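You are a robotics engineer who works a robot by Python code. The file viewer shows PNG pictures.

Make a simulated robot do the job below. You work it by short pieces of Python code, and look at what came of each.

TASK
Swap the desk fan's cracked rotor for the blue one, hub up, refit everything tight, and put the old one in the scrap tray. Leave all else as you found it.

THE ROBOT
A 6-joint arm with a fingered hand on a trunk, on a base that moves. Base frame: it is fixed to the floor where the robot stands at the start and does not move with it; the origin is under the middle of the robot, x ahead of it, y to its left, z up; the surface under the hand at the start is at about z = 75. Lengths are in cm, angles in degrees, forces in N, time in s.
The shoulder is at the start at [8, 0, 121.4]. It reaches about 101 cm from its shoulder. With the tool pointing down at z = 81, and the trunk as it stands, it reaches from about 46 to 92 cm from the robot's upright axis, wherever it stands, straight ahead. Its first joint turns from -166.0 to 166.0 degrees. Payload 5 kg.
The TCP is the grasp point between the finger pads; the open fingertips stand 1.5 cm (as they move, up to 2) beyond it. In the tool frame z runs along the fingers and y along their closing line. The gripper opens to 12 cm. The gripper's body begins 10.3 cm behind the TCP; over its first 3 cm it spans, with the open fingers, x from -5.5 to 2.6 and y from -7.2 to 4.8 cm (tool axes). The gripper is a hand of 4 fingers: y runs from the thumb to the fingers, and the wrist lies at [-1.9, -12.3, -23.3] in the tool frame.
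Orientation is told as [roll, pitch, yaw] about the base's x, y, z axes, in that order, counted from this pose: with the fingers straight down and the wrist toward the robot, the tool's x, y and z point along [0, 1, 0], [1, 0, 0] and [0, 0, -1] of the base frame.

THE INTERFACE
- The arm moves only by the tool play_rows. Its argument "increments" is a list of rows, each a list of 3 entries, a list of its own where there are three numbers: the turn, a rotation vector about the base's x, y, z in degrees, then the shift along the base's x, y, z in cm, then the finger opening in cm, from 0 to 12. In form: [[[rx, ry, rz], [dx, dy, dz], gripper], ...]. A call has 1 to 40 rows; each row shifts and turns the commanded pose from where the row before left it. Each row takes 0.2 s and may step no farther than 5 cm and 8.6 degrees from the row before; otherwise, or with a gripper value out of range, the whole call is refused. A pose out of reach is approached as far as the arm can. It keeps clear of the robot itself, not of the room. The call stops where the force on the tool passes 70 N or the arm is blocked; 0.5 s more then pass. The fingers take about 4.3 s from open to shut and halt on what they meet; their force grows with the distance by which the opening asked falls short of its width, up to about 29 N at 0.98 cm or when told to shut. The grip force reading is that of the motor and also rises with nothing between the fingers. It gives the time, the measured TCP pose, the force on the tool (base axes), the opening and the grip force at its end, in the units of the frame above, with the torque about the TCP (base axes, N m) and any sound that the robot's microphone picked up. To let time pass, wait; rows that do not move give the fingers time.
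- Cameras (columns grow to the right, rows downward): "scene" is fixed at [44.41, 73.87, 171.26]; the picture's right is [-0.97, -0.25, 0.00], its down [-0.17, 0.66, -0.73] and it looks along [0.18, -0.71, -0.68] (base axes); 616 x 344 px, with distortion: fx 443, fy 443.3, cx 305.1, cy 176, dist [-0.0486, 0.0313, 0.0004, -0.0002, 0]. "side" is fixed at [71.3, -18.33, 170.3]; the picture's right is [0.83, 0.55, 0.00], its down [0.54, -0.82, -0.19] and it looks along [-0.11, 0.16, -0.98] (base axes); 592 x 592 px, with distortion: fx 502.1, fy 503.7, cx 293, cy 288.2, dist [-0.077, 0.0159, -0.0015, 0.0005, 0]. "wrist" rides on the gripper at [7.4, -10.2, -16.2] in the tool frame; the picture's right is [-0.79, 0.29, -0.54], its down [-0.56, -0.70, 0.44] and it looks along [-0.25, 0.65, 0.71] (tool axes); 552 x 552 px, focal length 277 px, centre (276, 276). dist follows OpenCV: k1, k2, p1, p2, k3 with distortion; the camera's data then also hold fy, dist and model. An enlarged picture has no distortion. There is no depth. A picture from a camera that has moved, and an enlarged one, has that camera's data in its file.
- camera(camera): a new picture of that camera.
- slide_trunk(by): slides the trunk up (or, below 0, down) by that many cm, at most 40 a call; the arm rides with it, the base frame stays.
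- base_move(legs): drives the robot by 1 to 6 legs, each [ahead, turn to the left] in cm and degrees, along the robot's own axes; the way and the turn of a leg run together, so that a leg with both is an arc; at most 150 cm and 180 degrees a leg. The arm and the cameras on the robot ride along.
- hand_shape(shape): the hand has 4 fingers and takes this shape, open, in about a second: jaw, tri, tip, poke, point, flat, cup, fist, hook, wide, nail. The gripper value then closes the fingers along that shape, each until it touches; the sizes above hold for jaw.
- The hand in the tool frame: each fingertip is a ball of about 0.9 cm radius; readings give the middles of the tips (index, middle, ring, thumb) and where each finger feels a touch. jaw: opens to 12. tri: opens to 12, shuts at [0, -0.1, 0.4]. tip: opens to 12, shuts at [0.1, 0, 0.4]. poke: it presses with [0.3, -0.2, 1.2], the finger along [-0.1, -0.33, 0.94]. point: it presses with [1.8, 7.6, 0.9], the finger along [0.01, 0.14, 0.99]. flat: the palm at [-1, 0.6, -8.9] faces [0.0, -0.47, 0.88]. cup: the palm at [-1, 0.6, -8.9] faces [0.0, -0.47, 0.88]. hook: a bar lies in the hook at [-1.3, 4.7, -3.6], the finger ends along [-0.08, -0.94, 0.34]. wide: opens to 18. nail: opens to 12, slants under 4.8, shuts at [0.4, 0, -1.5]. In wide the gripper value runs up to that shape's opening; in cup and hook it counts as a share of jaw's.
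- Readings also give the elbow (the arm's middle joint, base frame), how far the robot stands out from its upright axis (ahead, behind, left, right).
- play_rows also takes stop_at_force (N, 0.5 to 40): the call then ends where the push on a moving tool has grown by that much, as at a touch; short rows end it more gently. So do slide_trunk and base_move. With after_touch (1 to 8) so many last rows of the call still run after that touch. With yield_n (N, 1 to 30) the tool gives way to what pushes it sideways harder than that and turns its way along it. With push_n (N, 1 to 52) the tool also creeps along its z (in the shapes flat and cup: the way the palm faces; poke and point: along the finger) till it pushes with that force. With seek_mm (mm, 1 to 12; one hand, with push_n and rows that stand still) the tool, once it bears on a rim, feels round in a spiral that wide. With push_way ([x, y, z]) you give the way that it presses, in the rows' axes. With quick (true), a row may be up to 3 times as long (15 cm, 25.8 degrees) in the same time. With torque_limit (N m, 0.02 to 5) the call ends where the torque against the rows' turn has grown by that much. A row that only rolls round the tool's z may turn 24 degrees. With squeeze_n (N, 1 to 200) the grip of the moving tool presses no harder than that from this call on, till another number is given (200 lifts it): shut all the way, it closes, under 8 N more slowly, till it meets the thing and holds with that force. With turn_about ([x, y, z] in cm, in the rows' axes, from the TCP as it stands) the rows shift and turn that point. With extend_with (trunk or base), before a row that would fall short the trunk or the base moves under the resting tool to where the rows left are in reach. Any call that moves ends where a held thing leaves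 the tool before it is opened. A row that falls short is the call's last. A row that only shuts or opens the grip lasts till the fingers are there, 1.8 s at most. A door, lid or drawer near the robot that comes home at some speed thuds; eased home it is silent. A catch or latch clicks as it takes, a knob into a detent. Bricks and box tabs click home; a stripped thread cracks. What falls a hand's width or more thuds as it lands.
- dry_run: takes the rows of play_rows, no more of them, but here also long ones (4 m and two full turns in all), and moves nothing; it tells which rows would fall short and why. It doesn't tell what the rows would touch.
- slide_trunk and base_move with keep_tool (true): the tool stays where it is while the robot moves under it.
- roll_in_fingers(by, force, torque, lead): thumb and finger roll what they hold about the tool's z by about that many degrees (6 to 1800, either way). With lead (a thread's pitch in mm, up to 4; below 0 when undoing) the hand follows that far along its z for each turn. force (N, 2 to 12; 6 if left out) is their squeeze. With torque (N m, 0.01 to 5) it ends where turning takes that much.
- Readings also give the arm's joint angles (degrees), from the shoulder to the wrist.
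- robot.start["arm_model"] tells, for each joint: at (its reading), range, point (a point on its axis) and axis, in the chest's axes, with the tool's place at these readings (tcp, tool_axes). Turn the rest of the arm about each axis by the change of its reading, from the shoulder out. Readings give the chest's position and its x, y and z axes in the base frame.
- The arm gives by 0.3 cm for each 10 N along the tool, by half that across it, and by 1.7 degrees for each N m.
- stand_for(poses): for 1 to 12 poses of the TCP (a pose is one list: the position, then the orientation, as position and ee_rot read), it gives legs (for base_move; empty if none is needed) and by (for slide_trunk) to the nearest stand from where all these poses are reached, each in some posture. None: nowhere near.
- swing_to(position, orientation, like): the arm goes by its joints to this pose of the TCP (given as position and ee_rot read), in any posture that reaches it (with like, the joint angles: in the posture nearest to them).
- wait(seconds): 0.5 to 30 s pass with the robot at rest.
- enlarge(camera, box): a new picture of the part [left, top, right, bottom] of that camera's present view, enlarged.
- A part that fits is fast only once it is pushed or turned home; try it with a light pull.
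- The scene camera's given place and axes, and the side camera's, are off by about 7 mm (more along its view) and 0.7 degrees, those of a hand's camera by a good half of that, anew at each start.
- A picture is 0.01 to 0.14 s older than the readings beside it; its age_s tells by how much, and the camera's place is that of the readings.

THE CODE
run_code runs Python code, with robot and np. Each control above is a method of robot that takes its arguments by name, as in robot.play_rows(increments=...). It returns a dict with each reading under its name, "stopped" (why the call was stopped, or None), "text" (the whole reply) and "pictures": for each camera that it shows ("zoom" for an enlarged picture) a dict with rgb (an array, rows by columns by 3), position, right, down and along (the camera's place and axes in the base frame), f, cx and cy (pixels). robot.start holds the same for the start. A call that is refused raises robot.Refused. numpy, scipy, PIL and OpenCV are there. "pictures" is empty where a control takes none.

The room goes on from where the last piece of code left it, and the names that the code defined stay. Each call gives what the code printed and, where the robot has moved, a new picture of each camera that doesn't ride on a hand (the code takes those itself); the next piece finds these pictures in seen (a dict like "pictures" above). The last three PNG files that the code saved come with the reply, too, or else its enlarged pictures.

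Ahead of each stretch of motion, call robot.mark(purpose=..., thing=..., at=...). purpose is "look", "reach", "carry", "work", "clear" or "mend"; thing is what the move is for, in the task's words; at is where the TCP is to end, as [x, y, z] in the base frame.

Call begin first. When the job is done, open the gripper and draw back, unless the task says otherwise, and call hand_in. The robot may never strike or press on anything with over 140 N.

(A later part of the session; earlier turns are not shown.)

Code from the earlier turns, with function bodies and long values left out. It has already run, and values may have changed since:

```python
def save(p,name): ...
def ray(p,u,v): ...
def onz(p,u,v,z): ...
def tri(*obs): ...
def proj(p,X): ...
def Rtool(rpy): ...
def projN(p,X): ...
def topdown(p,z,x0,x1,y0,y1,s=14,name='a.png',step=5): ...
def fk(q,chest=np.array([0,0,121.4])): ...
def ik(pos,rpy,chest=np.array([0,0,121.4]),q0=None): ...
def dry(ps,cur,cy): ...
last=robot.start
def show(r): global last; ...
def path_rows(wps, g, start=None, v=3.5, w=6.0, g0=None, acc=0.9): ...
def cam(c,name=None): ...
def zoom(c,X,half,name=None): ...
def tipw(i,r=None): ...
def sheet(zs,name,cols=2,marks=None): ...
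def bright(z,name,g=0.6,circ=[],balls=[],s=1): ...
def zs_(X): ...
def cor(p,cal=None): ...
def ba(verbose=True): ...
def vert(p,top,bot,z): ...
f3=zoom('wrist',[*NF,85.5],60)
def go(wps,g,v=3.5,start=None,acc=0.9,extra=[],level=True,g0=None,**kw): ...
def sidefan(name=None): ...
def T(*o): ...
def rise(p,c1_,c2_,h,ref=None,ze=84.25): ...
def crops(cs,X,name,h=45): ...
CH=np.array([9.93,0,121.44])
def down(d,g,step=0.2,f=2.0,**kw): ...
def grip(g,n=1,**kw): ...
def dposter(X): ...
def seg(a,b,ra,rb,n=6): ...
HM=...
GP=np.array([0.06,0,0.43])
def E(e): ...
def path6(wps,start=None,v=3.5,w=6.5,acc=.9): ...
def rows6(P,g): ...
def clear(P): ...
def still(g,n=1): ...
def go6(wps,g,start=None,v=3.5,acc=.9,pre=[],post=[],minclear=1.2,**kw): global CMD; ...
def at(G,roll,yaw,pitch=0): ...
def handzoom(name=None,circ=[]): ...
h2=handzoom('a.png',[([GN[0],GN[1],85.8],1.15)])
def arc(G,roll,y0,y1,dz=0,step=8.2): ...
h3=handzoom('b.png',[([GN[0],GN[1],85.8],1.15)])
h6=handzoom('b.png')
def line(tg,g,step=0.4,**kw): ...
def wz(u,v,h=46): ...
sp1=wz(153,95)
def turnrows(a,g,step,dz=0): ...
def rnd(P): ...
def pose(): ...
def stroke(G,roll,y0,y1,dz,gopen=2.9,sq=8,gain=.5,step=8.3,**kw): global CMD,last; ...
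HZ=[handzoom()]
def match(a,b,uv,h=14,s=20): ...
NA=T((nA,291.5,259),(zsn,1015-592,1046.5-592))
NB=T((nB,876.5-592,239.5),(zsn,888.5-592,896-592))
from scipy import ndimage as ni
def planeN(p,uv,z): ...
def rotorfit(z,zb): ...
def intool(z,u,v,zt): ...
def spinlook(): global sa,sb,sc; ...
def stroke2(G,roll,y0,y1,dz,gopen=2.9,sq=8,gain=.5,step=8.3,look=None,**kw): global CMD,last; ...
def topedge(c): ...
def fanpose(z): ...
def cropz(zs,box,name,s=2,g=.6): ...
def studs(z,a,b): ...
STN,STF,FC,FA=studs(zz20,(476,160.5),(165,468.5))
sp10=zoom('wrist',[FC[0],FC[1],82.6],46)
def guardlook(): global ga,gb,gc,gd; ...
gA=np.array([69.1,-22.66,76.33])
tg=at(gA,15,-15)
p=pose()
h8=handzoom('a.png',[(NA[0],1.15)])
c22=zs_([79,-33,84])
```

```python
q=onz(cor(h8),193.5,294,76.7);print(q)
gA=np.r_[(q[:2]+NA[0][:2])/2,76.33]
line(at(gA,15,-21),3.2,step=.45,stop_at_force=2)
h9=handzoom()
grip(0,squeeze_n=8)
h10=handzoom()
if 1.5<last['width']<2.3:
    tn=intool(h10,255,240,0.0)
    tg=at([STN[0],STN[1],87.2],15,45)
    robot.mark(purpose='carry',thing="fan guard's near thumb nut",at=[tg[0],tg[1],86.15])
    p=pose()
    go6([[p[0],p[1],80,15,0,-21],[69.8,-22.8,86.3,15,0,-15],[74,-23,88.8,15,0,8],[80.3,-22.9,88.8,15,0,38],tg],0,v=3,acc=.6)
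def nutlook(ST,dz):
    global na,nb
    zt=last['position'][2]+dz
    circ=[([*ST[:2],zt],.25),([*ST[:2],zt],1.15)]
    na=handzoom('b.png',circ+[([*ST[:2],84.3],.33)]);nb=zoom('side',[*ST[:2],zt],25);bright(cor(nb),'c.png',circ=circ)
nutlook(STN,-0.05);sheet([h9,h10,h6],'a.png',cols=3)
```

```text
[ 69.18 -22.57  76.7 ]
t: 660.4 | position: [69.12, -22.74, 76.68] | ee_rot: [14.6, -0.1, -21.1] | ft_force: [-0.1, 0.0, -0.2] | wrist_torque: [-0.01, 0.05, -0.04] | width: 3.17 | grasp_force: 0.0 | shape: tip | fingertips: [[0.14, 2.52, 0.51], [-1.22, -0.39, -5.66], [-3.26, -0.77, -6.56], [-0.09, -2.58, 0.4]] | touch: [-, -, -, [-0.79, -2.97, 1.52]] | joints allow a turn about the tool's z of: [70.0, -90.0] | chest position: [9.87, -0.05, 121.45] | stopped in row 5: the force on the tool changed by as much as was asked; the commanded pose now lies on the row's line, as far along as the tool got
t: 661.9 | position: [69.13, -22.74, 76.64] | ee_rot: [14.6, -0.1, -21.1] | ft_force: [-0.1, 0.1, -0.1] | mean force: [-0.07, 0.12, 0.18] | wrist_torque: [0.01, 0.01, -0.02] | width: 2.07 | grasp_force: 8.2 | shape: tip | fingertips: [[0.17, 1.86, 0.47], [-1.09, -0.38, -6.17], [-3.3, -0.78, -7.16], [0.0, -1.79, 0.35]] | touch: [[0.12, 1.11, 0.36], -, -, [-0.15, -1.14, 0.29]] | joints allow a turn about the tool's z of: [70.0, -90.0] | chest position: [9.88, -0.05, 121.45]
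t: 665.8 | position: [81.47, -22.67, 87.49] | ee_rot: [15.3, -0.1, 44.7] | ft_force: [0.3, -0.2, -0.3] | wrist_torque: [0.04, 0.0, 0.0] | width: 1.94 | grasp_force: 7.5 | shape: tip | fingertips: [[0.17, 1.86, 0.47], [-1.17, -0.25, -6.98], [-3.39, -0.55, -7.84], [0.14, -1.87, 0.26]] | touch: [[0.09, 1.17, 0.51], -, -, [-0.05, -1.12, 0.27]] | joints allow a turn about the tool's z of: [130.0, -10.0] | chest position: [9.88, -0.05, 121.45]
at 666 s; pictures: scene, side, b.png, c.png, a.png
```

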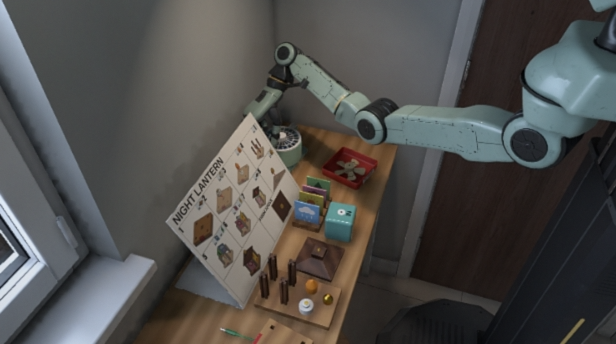

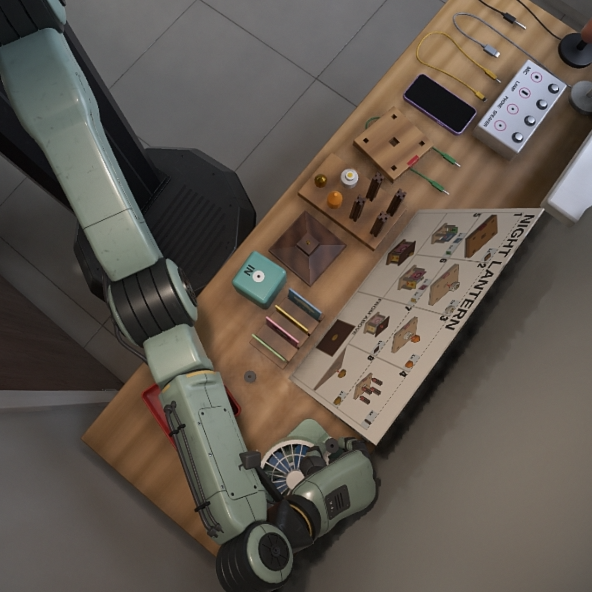

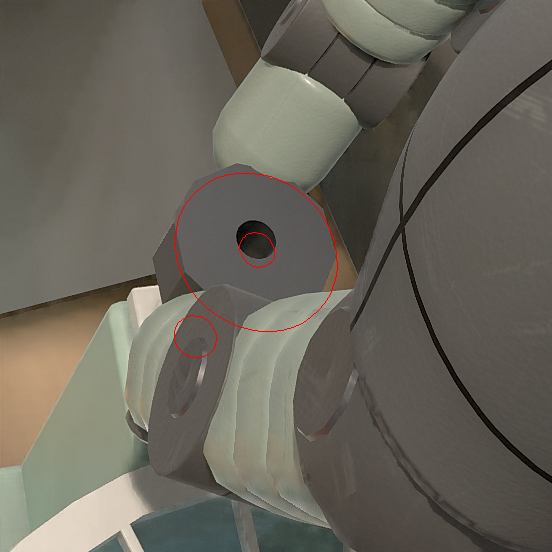

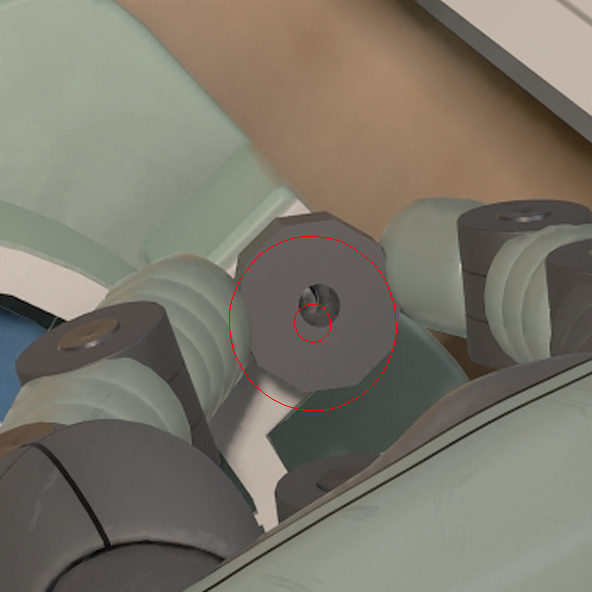

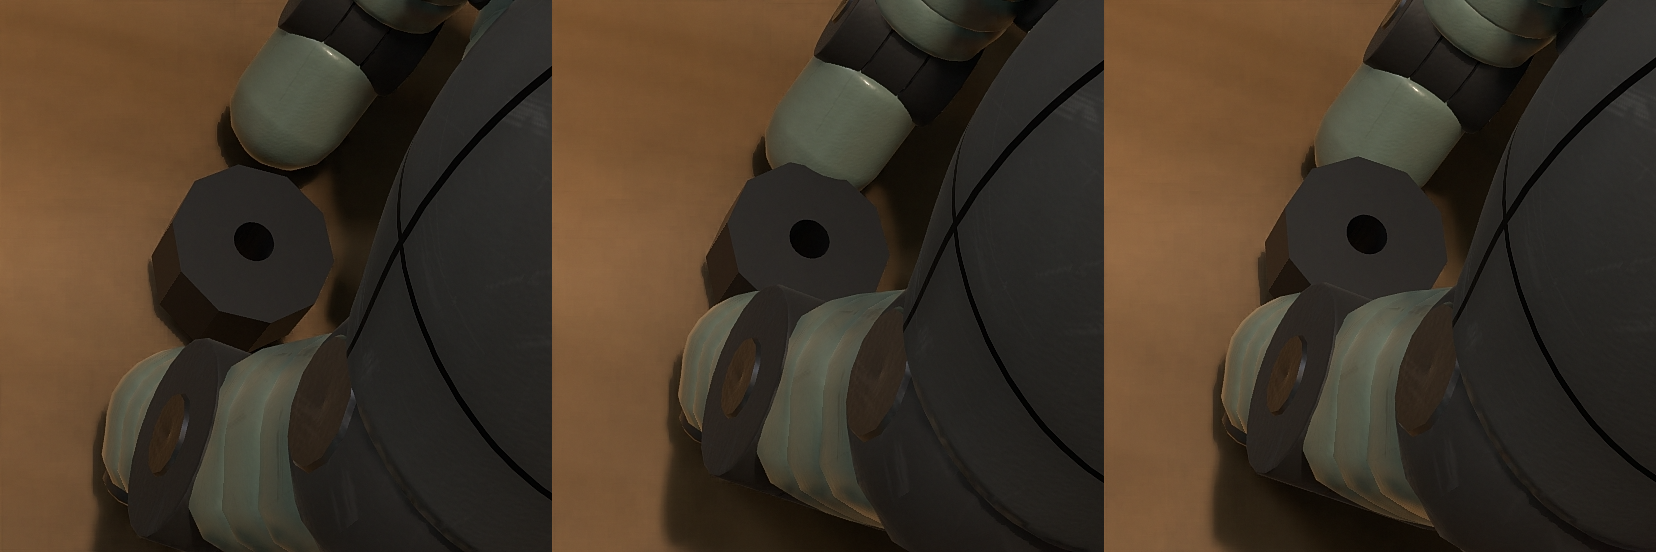

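```python
r=show(robot.play_rows(increments=[[[0,0,0],[.03,-.1,-.2],0]]*2,stop_at_force=3))
nutlook(STN,-0.05)
```

```text
t: 666.6 | position: [81.5, -22.83, 87.12] | ee_rot: [15.4, -0.1, 45.3] | ft_force: [-0.1, 0.1, -0.1] | wrist_torque: [0.01, 0.01, 0.0] | width: 1.94 | grasp_force: 8.0 | shape: tip | fingertips: [[0.17, 1.86, 0.47], [-1.17, -0.25, -6.98], [-3.39, -0.55, -7.84], [0.14, -1.87, 0.26]] | touch: [[0.06, 1.27, 0.48], -, -, [0.01, -1.14, 0.33]] | joints allow a turn about the tool's z of: [130.0, -10.0] | chest position: [9.9, -0.06, 121.45]
at 667 s; pictures: scene, side, b.png, c.png
```

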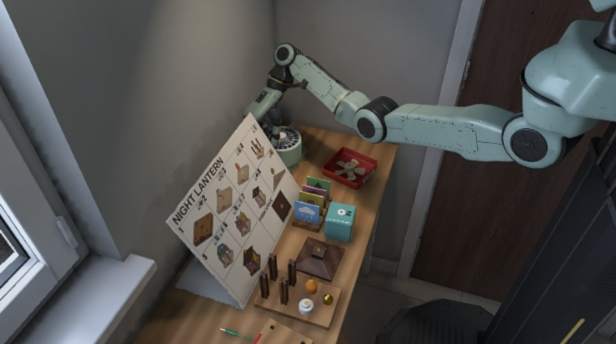

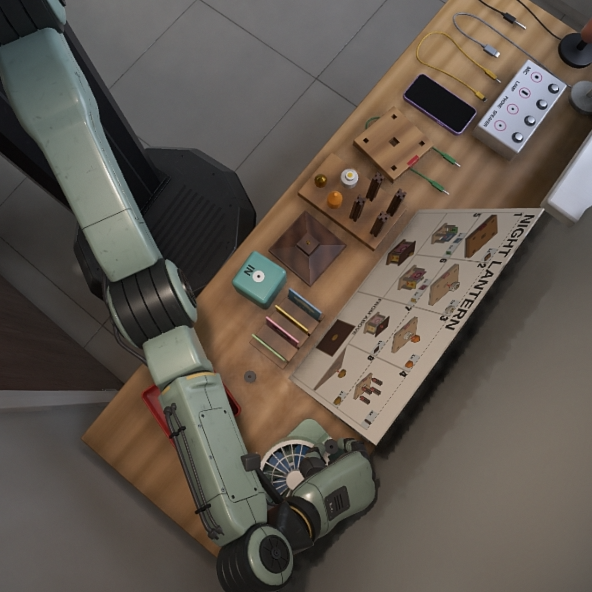

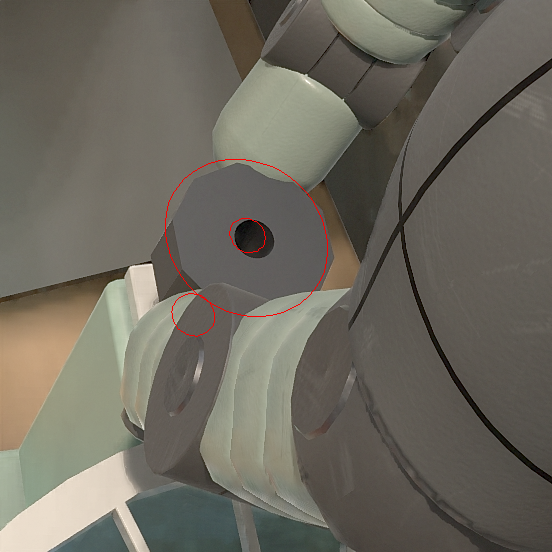

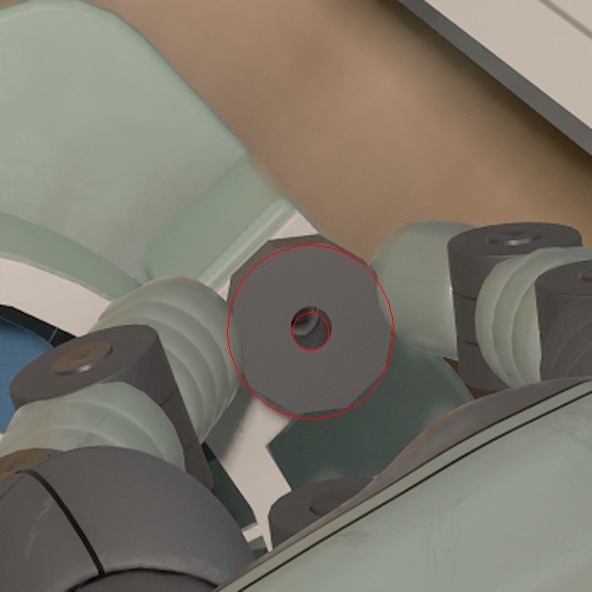

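```python
r=show(robot.play_rows(increments=[[[0,0,0],[0,0,-.15],0]]*10,stop_at_force=3))
nutlook(STN,-0.05);sheet([na,HZ[-1]],'a.png')
```

```text
t: 669.0 | position: [81.55, -23.0, 86.21] | ee_rot: [15.3, -0.2, 45.3] | ft_force: [-1.9, -0.2, 0.9] | wrist_torque: [0.0, 0.02, 0.01] | width: 1.93 | grasp_force: 8.3 | shape: tip | fingertips: [[0.17, 1.82, 0.47], [-1.17, -0.25, -6.98], [-3.39, -0.55, -7.84], [0.14, -1.87, 0.26]] | touch: [[0.08, 1.2, 0.47], -, -, [-0.02, -1.14, 0.26]] | joints allow a turn about the tool's z of: [140.0, -10.0] | chest position: [9.86, -0.05, 121.45] | stopped in row 10: the force on the tool changed by as much as was asked; the commanded pose now lies on the row's line, as far along as the tool got
at 669 s; pictures: scene, side, b.png, c.png, a.png
```

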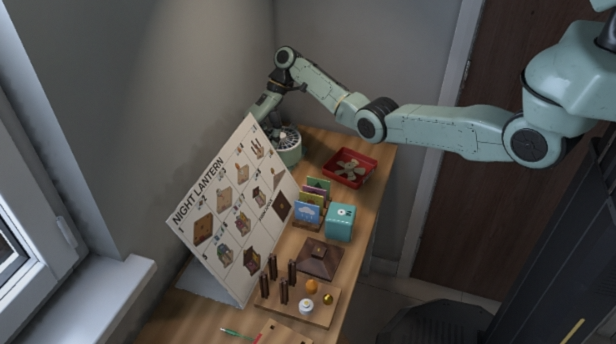

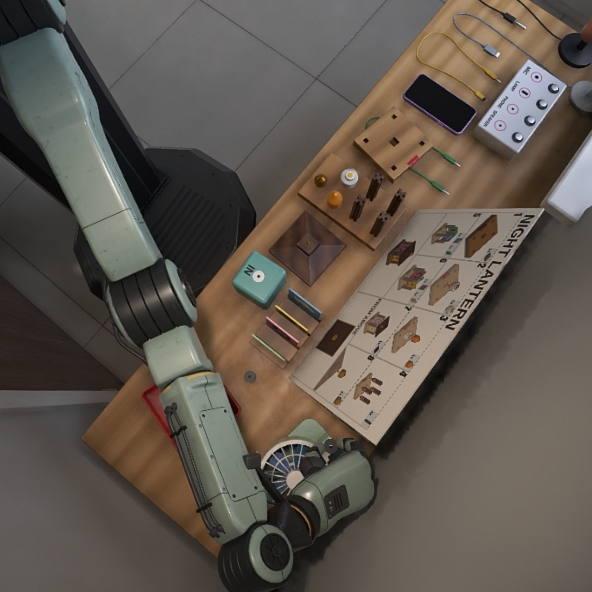

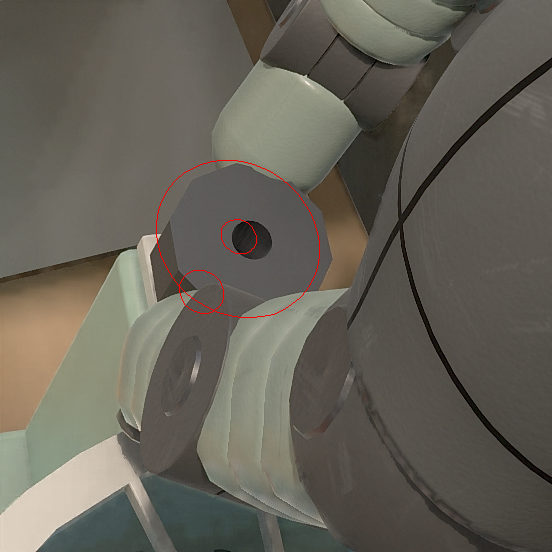

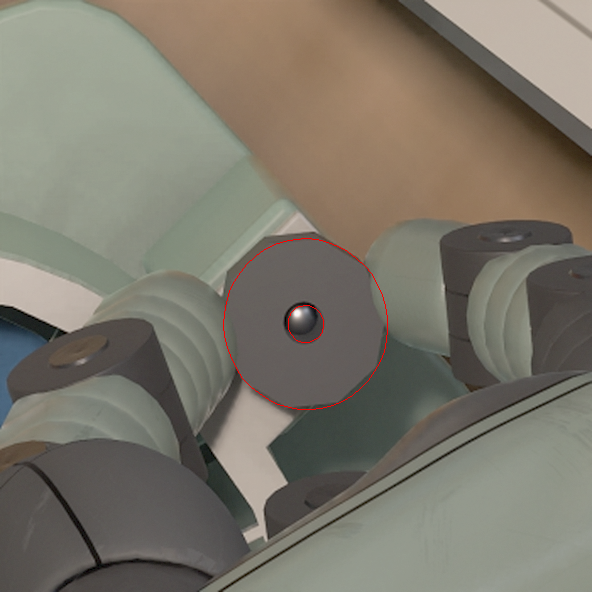

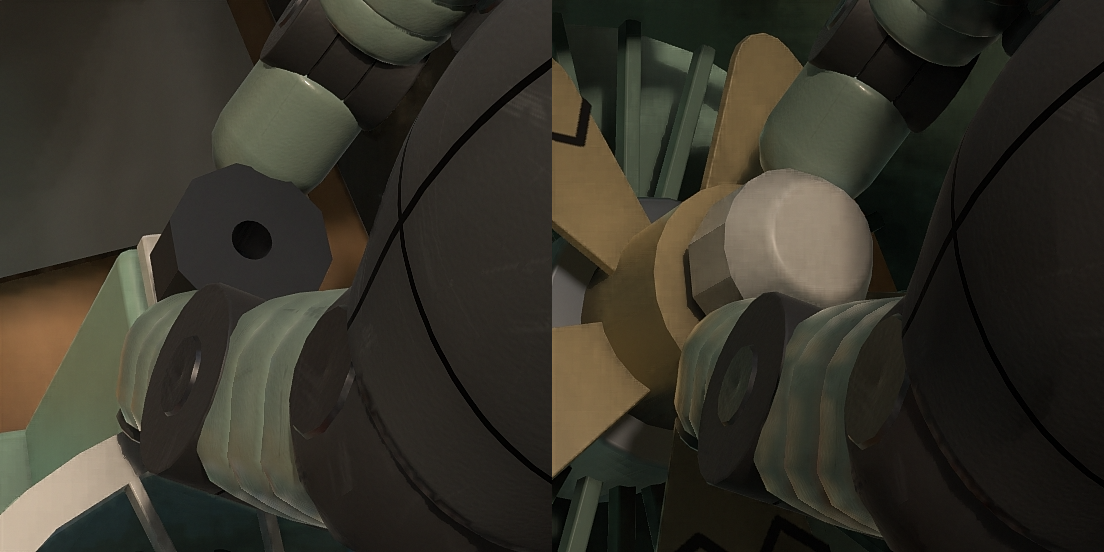

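```python
GN=np.array([81.45,-22.74,85.62])
robot.mark(purpose='work',thing="fan guard's near thumb nut",at=at(GN,15,0)[:3].tolist())
Pf=arc(GN,15,45,-28,0,step=8.2);Pf[0]=pose();print(clear(Pf))
r=show(robot.play_rows(increments=rows6(rnd(Pf),0),torque_limit=0.12));CMD=Pf[-1].copy()
GN[2]=85.72;HN=[na];SN=[]
def lk(): HN.append(handzoom())
if not r['stopped']:
    for i in range(6):
        r=stroke2(GN,15,45,-28,-0.08,look=lk,step=8.2,torque_limit=0.1);GN[2]-=.012
        if r['stopped'] or r['width']<1.3 or r['wrist_torque'][2]>0.09: break
cropz([HN[0],HN[1],HN[-1]],(80,130,350,400),'a.png');zz22=sidefan('b.png')
```

```text
1.753080706021582
t: 671.3 | position: [81.43, -22.93, 86.02] | ee_rot: [15.2, 0.2, -28.1] | ft_force: [0.6, -0.9, 2.4] | wrist_torque: [0.0, -0.02, 0.01] | width: 2.11 | grasp_force: 8.3 | shape: tip | fingertips: [[0.17, 1.82, 0.47], [-1.17, -0.25, -6.98], [-3.39, -0.55, -7.84], [0.03, -1.89, 0.38]] | touch: [[0.22, 1.14, 0.46], -, -, [-0.13, -1.04, 0.16]] | joints allow a turn about the tool's z of: [70.0, -110.0] | chest position: [9.85, -0.04, 121.46]
678.0 [81.6, -22.8, 85.94] [-0.9, -0.9, 0.3] -> [81.34, -22.86, 85.97] [15.5, -0.1, -28.2] [2.9, -0.8, 1.4] [-0.04, -0.05, -0.02] 1.37 7.9 None []
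684.7 [81.52, -22.74, 85.95] [-1.8, 0.2, 0.4] -> [81.42, -22.74, 85.93] [14.7, -0.1, -27.9] [0.5, 2.5, 0.7] [-0.02, -0.01, 0.01] 1.75 8.3 None []
691.7 [81.52, -22.81, 85.99] [0.1, 0.5, 1.2] -> [81.38, -22.94, 85.96] [15.0, 0.2, -28.1] [1.7, 0.7, 1.5] [-0.01, -0.02, 0.04] 1.59 8.2 None []
698.6 [81.51, -22.91, 86.12] [0.6, -0.3, -1.0] -> [81.34, -22.83, 86.01] [14.9, 0.1, -28.1] [2.5, -0.7, -0.2] [0.02, -0.03, 0.02] 1.84 7.8 None []
705.5 [81.51, -22.88, 86.04] [1.8, -0.1, -0.2] -> [81.41, -22.87, 86.05] [15.2, -0.1, -28.0] [1.6, 0.1, 0.6] [0.0, -0.06, 0.01] 1.69 8.9 None []
712.4 [81.52, -22.78, 86.03] [0.9, 0.8, 0.7] -> [81.35, -23.03, 86.09] [14.9, 0.1, -27.9] [2.9, -0.8, 0.8] [0.01, -0.01, 0.02] 1.83 8.8 None []
at 712 s; pictures: scene, side, a.png, b.png
```

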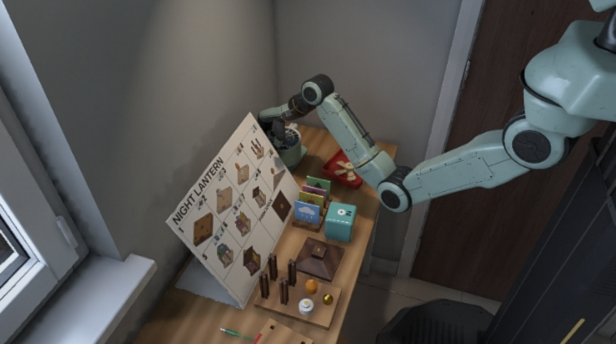

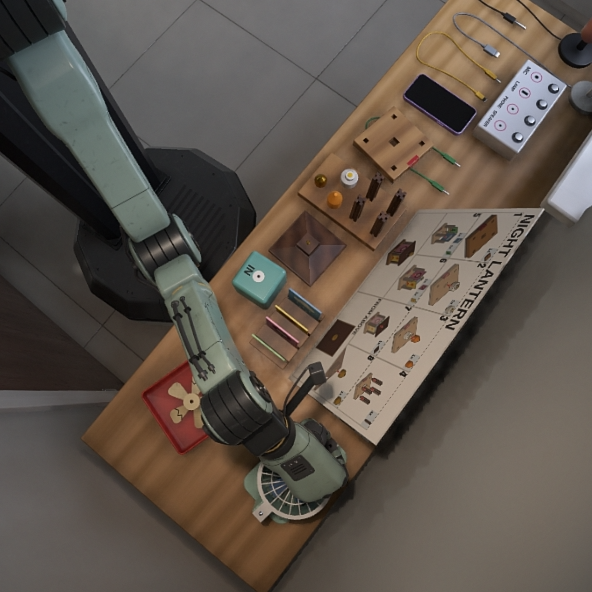

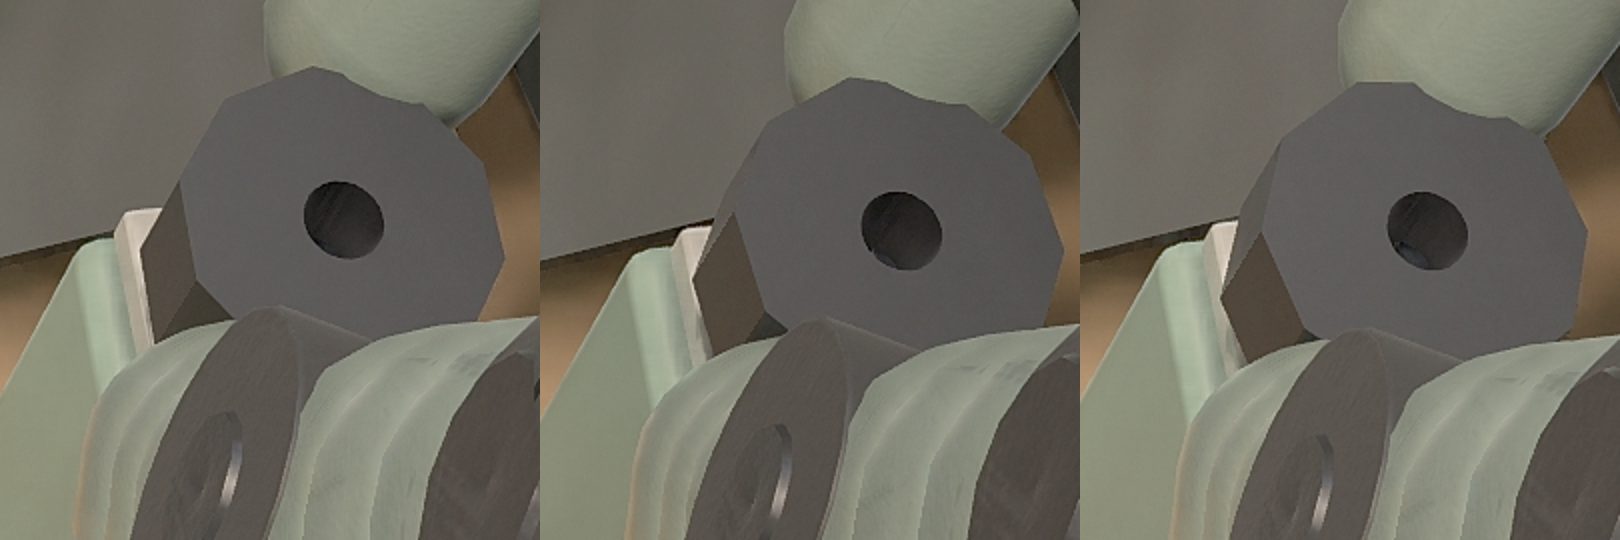

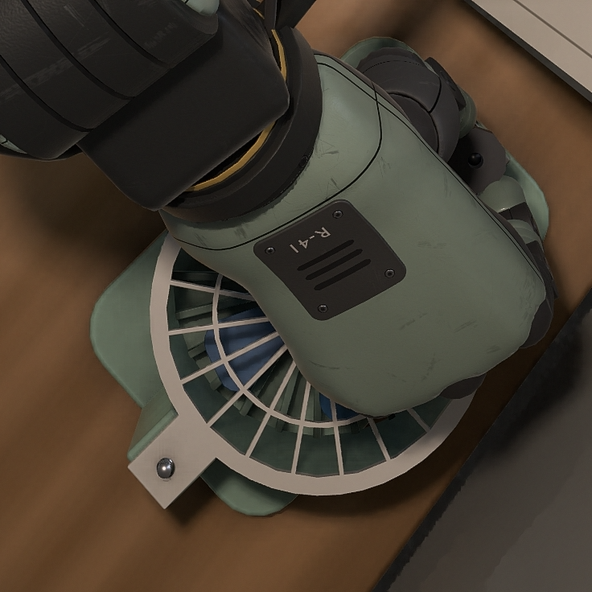

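```python
GN[0]=81.48
for i in range(12):
    r=stroke2(GN,15,45,-28,-0.03,look=lk,step=8.2,torque_limit=0.09);GN[2]=max(85.55,GN[2]-.015)
    if r['stopped'] or r['width']<1.2 or r['wrist_torque'][2]>0.08: break
print(i)
cropz([HN[1],HN[-1],h3],(80,130,350,400),'a.png');zz22=sidefan('b.png');h11=handzoom('c.png')
```

```text
719.2 [81.56, -22.86, 86.03] [-1.0, -1.2, 2.3] -> [81.29, -22.89, 86.01] [14.9, 0.1, -28.1] [-2.3, -1.7, 1.5] [-0.01, 0.04, 0.04] 1.78 7.6 None []
726.1 [81.57, -22.9, 85.99] [-1.4, -0.5, 0.6] -> [81.21, -22.88, 86.02] [14.9, -0.4, -28.0] [-1.3, -3.6, 1.1] [-0.04, -0.05, 0.03] 1.78 8.0 None []
732.9 [81.59, -22.8, 85.95] [-2.4, -1.1, 1.7] -> [81.42, -22.93, 85.91] [14.9, 0.0, -27.9] [-2.9, -2.5, 0.4] [-0.02, 0.0, 0.01] 1.75 8.1 None []
740.0 [81.7, -22.75, 85.92] [-0.7, -0.5, -0.4] -> [81.59, -22.86, 86.06] [15.2, 0.1, -28.1] [-1.4, -1.7, 1.0] [0.02, -0.01, 0.04] 1.88 8.4 None []
746.9 [81.64, -22.88, 86.11] [-2.0, -1.3, -0.4] -> [81.28, -22.86, 85.94] [14.7, 0.1, -28.0] [-1.1, -1.5, 2.6] [0.01, -0.02, 0.01] 1.81 7.8 None []
753.9 [81.71, -22.77, 85.86] [1.0, 1.4, 1.3] -> [81.43, -22.83, 85.9] [15.0, 0.1, -28.1] [0.7, -2.5, 2.2] [-0.01, -0.03, 0.01] 1.72 7.9 None []
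760.7 [81.53, -22.77, 86.01] [-0.8, -0.5, 0.7] -> [81.44, -22.99, 85.93] [15.0, 0.1, -28.0] [0.1, 0.4, 2.9] [0.07, 0.01, 0.0] 1.79 5.7 None []
767.5 [81.43, -22.84, 85.98] [0.0, -1.6, 2.0] -> [81.29, -22.86, 85.94] [14.9, -0.1, -28.1] [-0.1, -0.8, 3.1] [0.01, -0.03, 0.0] 1.41 8.2 None []
774.4 [81.63, -22.81, 85.95] [-0.2, -0.7, 2.1] -> [81.27, -23.04, 85.88] [15.3, 0.1, -27.5] [-1.5, -2.1, 2.2] [-0.03, -0.05, 0.04] 1.84 7.7 None []
781.7 [81.61, -22.72, 86.07] [1.5, -0.9, 2.6] -> [81.63, -22.85, 85.97] [14.9, 0.2, -27.7] [1.1, -1.7, 0.6] [0.01, -0.04, 0.09] 1.42 7.9 stopped in row 9: the torque grew by the amount asked; the commanded pose is now the measured one []
9
at 782 s; pictures: scene, side, a.png, b.png, c.png
```

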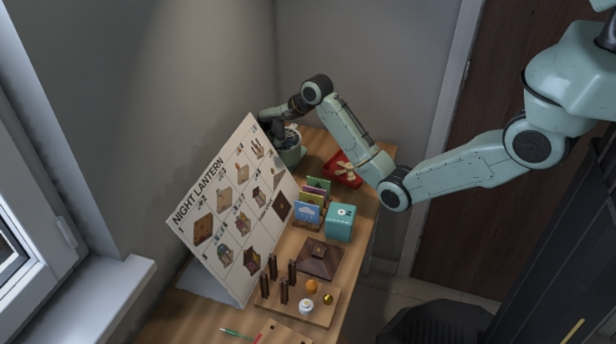

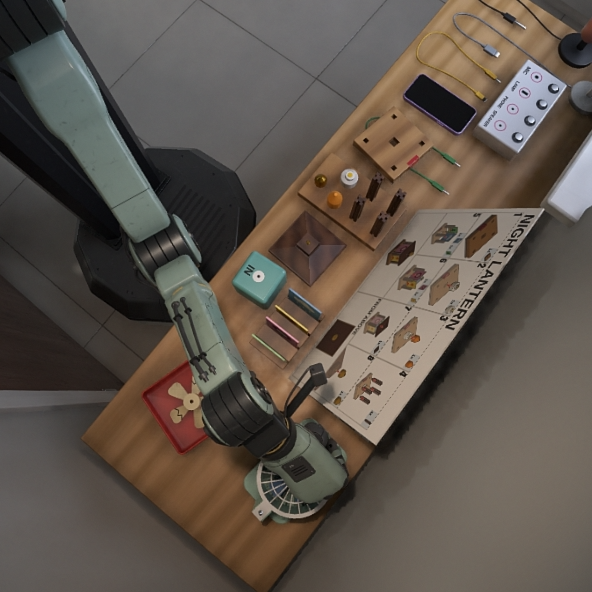

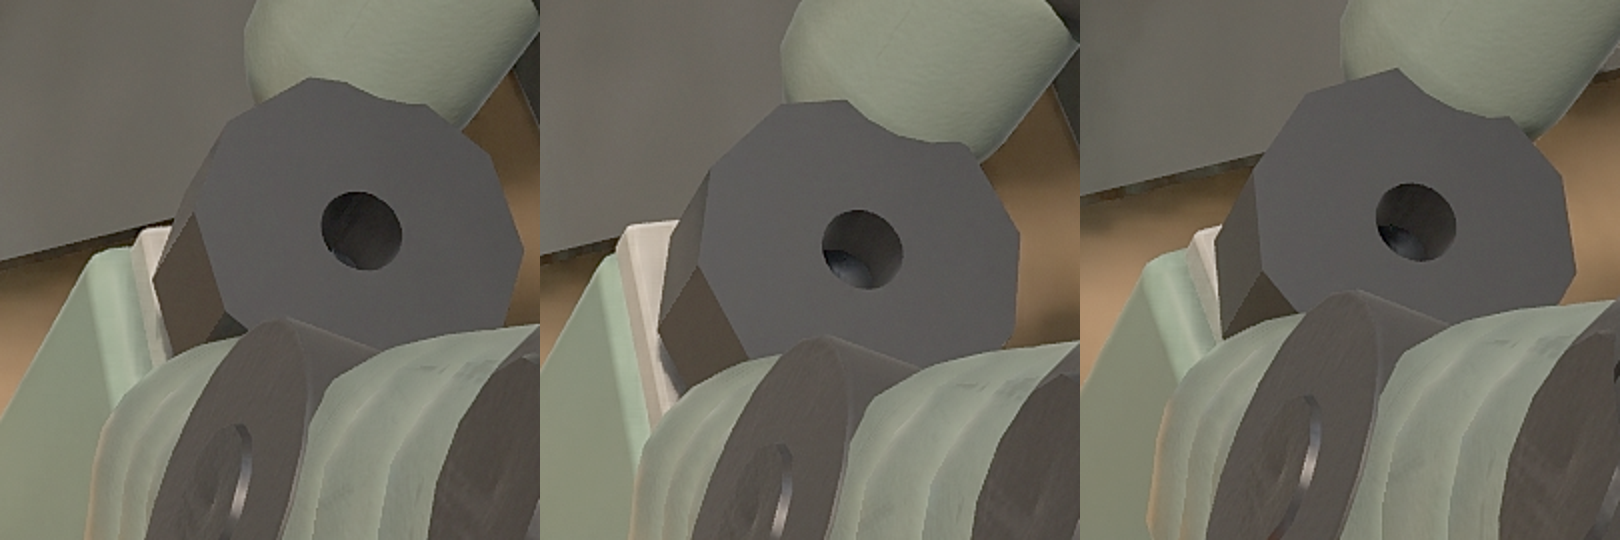

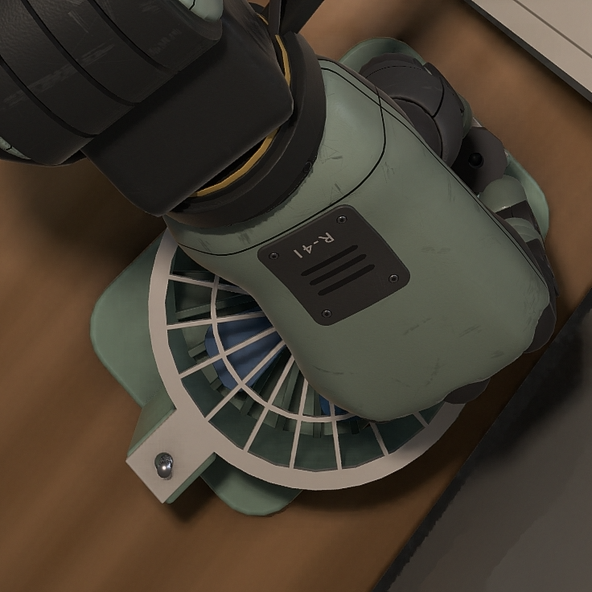

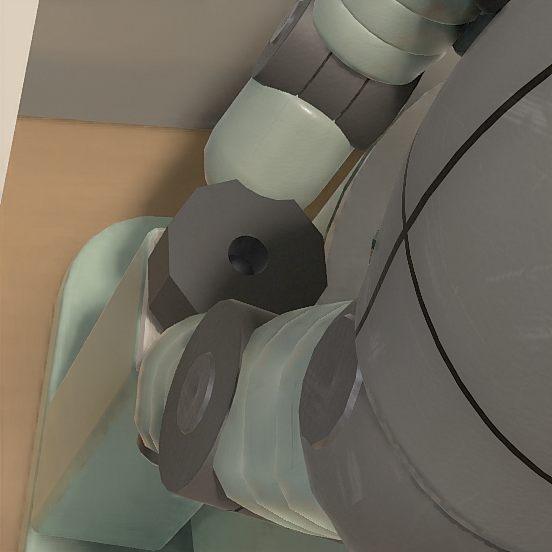

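```python
def nutangle(z,zt,guess):
    # heading (mod 36) of the nut's decagon from the wrist picture, on the plane of its top
    p=cor(z);g=ni.gaussian_filter(z['rgb'].astype(float).sum(-1),1.0)
    lg=np.log(g+20);gy,gx=np.gradient(lg);mag=np.minimum(np.hypot(gx,gy),.05)
    best=(-1,)
    t=np.linspace(.1,.9,7)
    for dx in np.arange(-.5,.51,.025):
      for dy in np.arange(-.5,.51,.025):
        c=np.array([guess[0]+dx,guess[1]+dy,zt]);a=np.linspace(0,6.28,24);e=np.c_[np.cos(a),np.sin(a),0*a]
        i=projN(p,c+.22*e);o=projN(p,c+.33*e)
        sc=np.median(ni.map_coordinates(lg,[o[:,1],o[:,0]],order=1)-ni.map_coordinates(lg,[i[:,1],i[:,0]],order=1))+np.mean(ni.map_coordinates(mag,projN(p,c+.275*e)[:,::-1].T,order=1))*10
        if sc>best[0]: best=(sc,c)
    c=best[1];res=[]
    for R in (1.13,1.15,1.17):
      for th in np.arange(0,36,.5):
        a=np.radians(th+36*np.arange(11));V=c+R*np.c_[np.cos(a),np.sin(a),0*a]
        X=(V[:-1,None]*(1-t)[None,:,None]+V[1:,None]*t[None,:,None]).reshape(-1,3);uv=projN(p,X)
        res.append((ni.map_coordinates(mag,[uv[:,1],uv[:,0]],order=1).mean(),th,R))
    return max(res)[1],c
def snug(G,roll,y0,sq,nseg=3,seg=12):
    global CMD
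    show(robot.play_rows(increments=still(3.0)))
    s=pose();Pb=arc(G,roll,s[5],y0,step=8.2);d=s-Pb[0];Pb=Pb+np.maximum(0,1-np.arange(len(Pb))/2)[:,None]*d
    show(robot.play_rows(increments=rows6(rnd(Pb),3.0)+still(0),squeeze_n=sq))
    ims=[handzoom()];print(nutangle(ims[-1],85.8,G))
    for k in range(nseg):
        Pf=arc(G,roll,y0-k*seg,y0-(k+1)*seg,step=4)
        r=show(robot.play_rows(increments=rows6(rnd(Pf),0)));ims.append(handzoom());print(nutangle(ims[-1],85.8,G))
        if r['stopped'] or r['wrist_torque'][2]>0.17: break
    return ims
print(nutangle(HN[-1],85.8,GN),nutangle(h11,85.8,GN))
GN=np.array([81.43,-22.74,85.55])
ims=snug(GN,15,25,12)
cropz(ims,(80,130,350,400),'a.png');zz22=sidefan('b.png')
```

```text
(np.float64(22.0), array([ 81.63, -22.84,  85.8 ])) (np.float64(28.5), array([ 81.38, -22.61,  85.8 ]))
t: 783.2 | position: [81.65, -22.88, 85.98] | ee_rot: [14.9, 0.2, -27.7] | ft_force: [0.9, 0.7, 0.0] | mean force: [0.02, -0.64, 0.34] | wrist_torque: [-0.03, -0.02, 0.0] | width: 3.21 | grasp_force: 0.1 | shape: tip | fingertips: [[0.15, 2.51, 0.47], [-1.18, -0.44, -5.71], [-3.3, -0.77, -6.68], [-0.01, -2.59, 0.3]] | joints allow a turn about the tool's z of: [70.0, -110.0] | chest position: [10.03, 0.04, 121.28]
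t: 786.5 | position: [81.44, -22.9, 85.91] | ee_rot: [15.0, 0.1, 24.9] | ft_force: [1.9, -0.4, -0.8] | wrist_torque: [0.02, 0.0, -0.02] | width: 1.66 | grasp_force: 11.9 | shape: tip | fingertips: [[0.16, 1.64, 0.49], [-1.06, -0.39, -6.16], [-3.31, -0.81, -7.19], [0.0, -1.81, 0.34]] | touch: [[0.08, 1.14, 0.47], -, -, [0.13, -1.04, 0.34]] | joints allow a turn about the tool's z of: [110.0, -30.0] | chest position: [9.9, -0.1, 121.51]
(np.float64(29.5), array([ 81.51, -22.94,  85.8 ]))
t: 787.4 | position: [81.41, -22.83, 85.96] | ee_rot: [15.2, 0.1, 13.2] | ft_force: [2.1, 2.2, 0.3] | wrist_torque: [0.03, -0.01, 0.13] | width: 1.61 | grasp_force: 11.9 | shape: tip | fingertips: [[0.11, 1.8, 0.5], [-1.11, -0.28, -6.89], [-3.37, -0.62, -7.78], [-0.16, -1.72, 0.27]] | touch: [[0.05, 1.22, 0.49], -, -, [0.01, -0.97, 0.47]] | joints allow a turn about the tool's z of: [100.0, -50.0] | chest position: [9.91, 0.08, 121.44]
(np.float64(27.0), array([ 81.46, -22.79,  85.8 ]))
t: 788.4 | position: [81.4, -22.79, 85.96] | ee_rot: [15.1, -0.1, 1.1] | ft_force: [1.7, 3.4, 0.5] | wrist_torque: [0.0, -0.03, 0.17] | width: 1.61 | grasp_force: 12.5 | shape: tip | fingertips: [[0.11, 1.8, 0.5], [-1.11, -0.28, -6.89], [-3.29, -0.46, -7.86], [-0.22, -1.83, 0.31]] | touch: [[-0.08, 1.23, 0.53], -, -, [-0.13, -1.02, 0.41]] | joints allow a turn about the tool's z of: [90.0, -60.0] | chest position: [9.92, 0.06, 121.43]
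(np.float64(16.5), array([ 81.66, -22.84,  85.8 ]))
t: 789.3 | position: [81.41, -22.79, 85.94] | ee_rot: [15.1, -0.2, -10.7] | ft_force: [1.9, 3.2, 1.5] | wrist_torque: [0.03, 0.02, 0.23] | width: 1.69 | grasp_force: 12.3 | shape: tip | fingertips: [[0.11, 1.8, 0.5], [-1.11, -0.28, -6.89], [-3.29, -0.46, -7.86], [-0.23, -1.78, 0.37]] | touch: [[-0.09, 1.15, 0.52], -, -, [-0.13, -1.11, 0.25]] | joints allow a turn about the tool's z of: [80.0, -80.0] | chest position: [9.92, 0.07, 121.44]
(np.float64(9.5), array([ 81.48, -22.74,  85.8 ]))
at 789 s; pictures: scene, side, b.png
```

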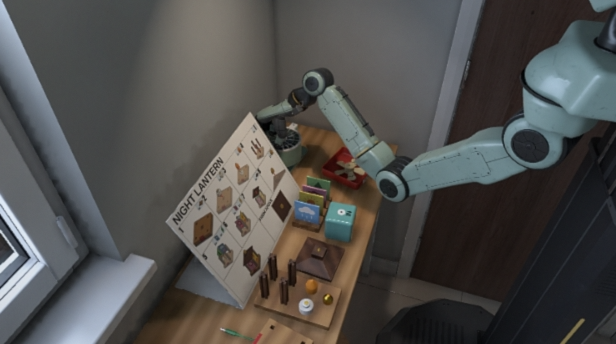

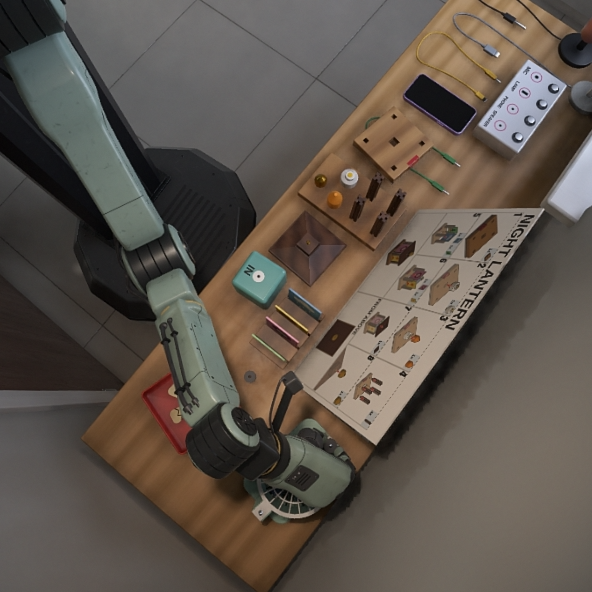

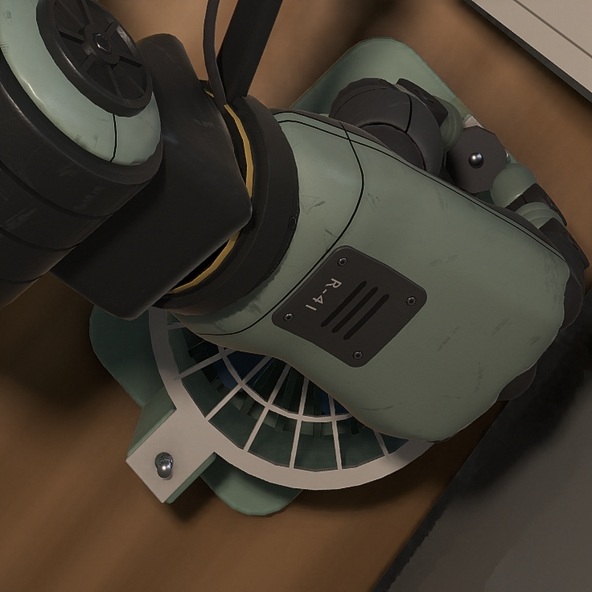

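```python
print('near orig',nutangle(h2,85.8,[80.1,-23.25])[0],'rel',(nutangle(h2,85.8,[80.1,-23.25])[0]-86.4)%36,'now',(9.5-FA)%36)
print('far orig',(nutangle(f3,85.8,[78.62,-39])[0]-85.5)%36)
def sang(z,pts,c):
    X=[onz(cor(z),*p,83.02) for p in pts]
    print([round(np.degrees(np.arctan2(*(x[:2]-c[:2])[::-1]))%360,1) for x in X],[round(np.degrees(np.arctan2(*(b-a)[1::-1]))%36,1) for a,b in zip(X[:-1],X[1:])],[round(np.linalg.norm(x[:2]-c[:2]),2) for x in X])
sang(sp1,[(210,178),(274,231),(348.5,262),(404.5,263)],onz(cor(sp1),305,178,83.02))
sang(sp10,[(226,311),(286,345),(354,358)],onz(cor(sp10),290,279,83.02))
bright(sp10,'a.png',s=2,g=.8);cropz(ims,(80,130,350,400),'b.png')
```

```text
near orig 32.0 rel 17.599999999999994 now 4.681167674396875
far orig 19.0
[np.float64(141.9), np.float64(177.8), np.float64(213.4), np.float64(247.7)] [np.float64(32.7), np.float64(33.1), np.float64(30.1)] [np.float64(1.13), np.float64(1.15), np.float64(1.15), np.float64(1.18)]
[np.float64(160.2), np.float64(191.6), np.float64(229.5)] [np.float64(15.3), np.float64(13.3)] [np.float64(1.17), np.float64(1.15), np.float64(1.14)]
at 789 s; pictures: a.png
```

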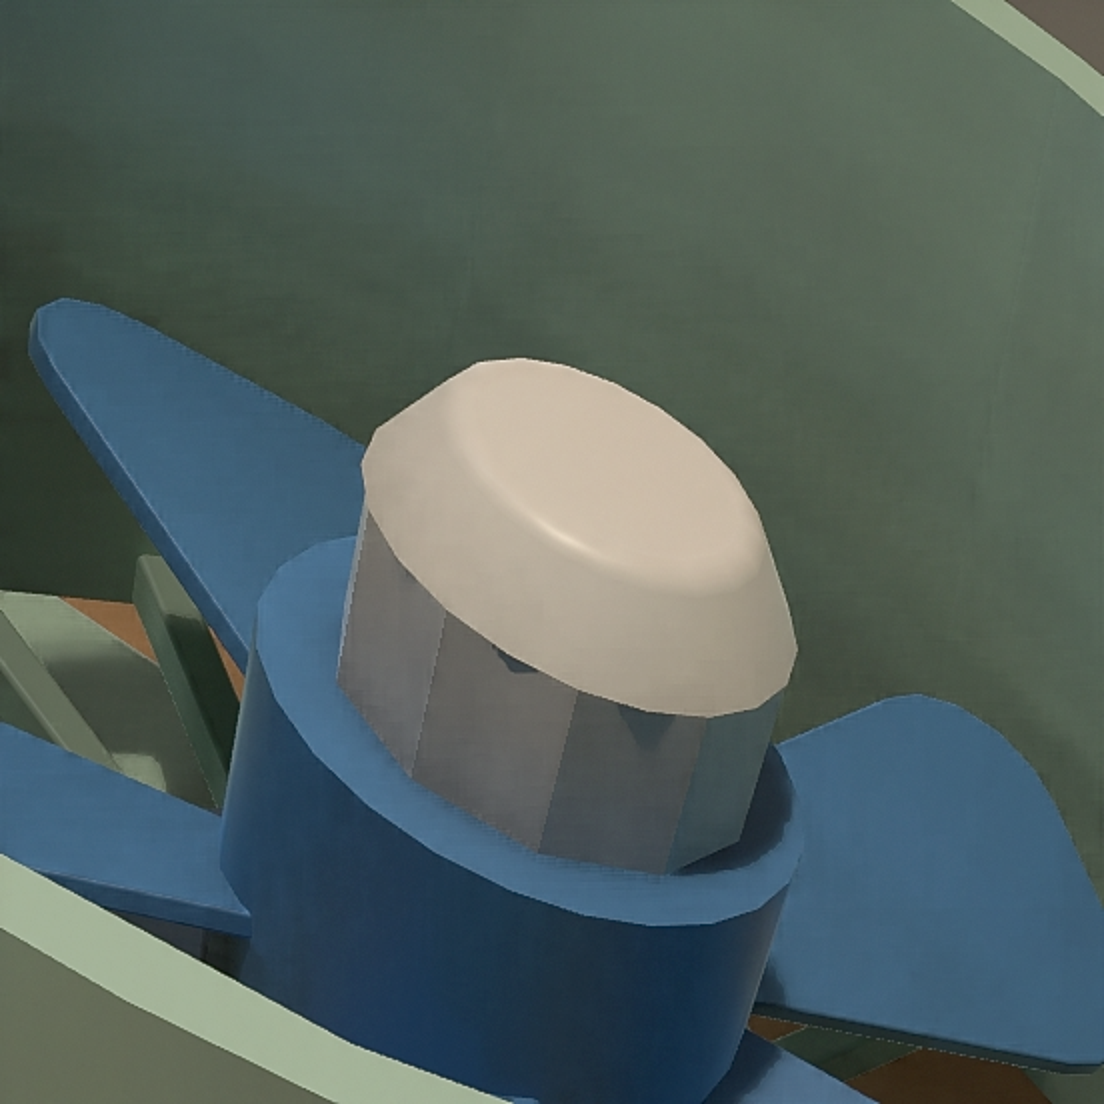

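```python
robot.mark(purpose='clear',thing="fan guard's near thumb nut",at=[81.4,-22.8,88])
show(robot.play_rows(increments=still(3.3)))
print(nutangle(handzoom(),85.8,GN))
gB=np.array([63.32,-21.06,76.3]);tg=at(gB,0,-15)
robot.mark(purpose='reach',thing="fan guard's far thumb nut",at=tg[:3].tolist())
p=pose()
go6([[p[0],p[1],88,15,0,-11],[77,-23,89,12,0,-12],[68,-22,86,4,0,-14],tg+[.3,0,4.5,0,0,0],tg+[0,0,2,0,0,0]],3.4)
h12=handzoom('a.png',[(NB[0],1.15)]);zz23=sidefan('b.png')
```

```text
t: 790.8 | position: [81.29, -22.92, 85.99] | ee_rot: [15.0, -0.3, -11.0] | ft_force: [0.2, 1.0, -0.4] | mean force: [0.81, 0.94, 0.45] | wrist_torque: [-0.02, 0.04, -0.02] | width: 3.57 | grasp_force: 0.2 | shape: tip | fingertips: [[-0.07, 2.56, 0.47], [-1.08, -0.41, -6.02], [-3.32, -0.84, -6.75], [-0.07, -2.61, 0.34]] | joints allow a turn about the tool's z of: [80.0, -80.0] | chest position: [9.96, 0.04, 121.43]
(np.float64(7.5), array([ 81.46, -22.79,  85.8 ]))
t: 793.5 | position: [63.34, -21.31, 78.47] | ee_rot: [0.3, 0.2, -14.8] | ft_force: [0.8, -0.6, -0.1] | wrist_torque: [0.03, 0.0, -0.01] | width: 3.63 | grasp_force: 0.0 | shape: tip | fingertips: [[-0.07, 2.56, 0.47], [-1.1, -0.46, -5.66], [-3.29, -0.83, -6.62], [-0.08, -2.68, 0.29]] | joints allow a turn about the tool's z of: [70.0, -60.0] | chest position: [9.96, 0.04, 121.43]
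at 794 s; pictures: scene, side, a.png, b.png
```

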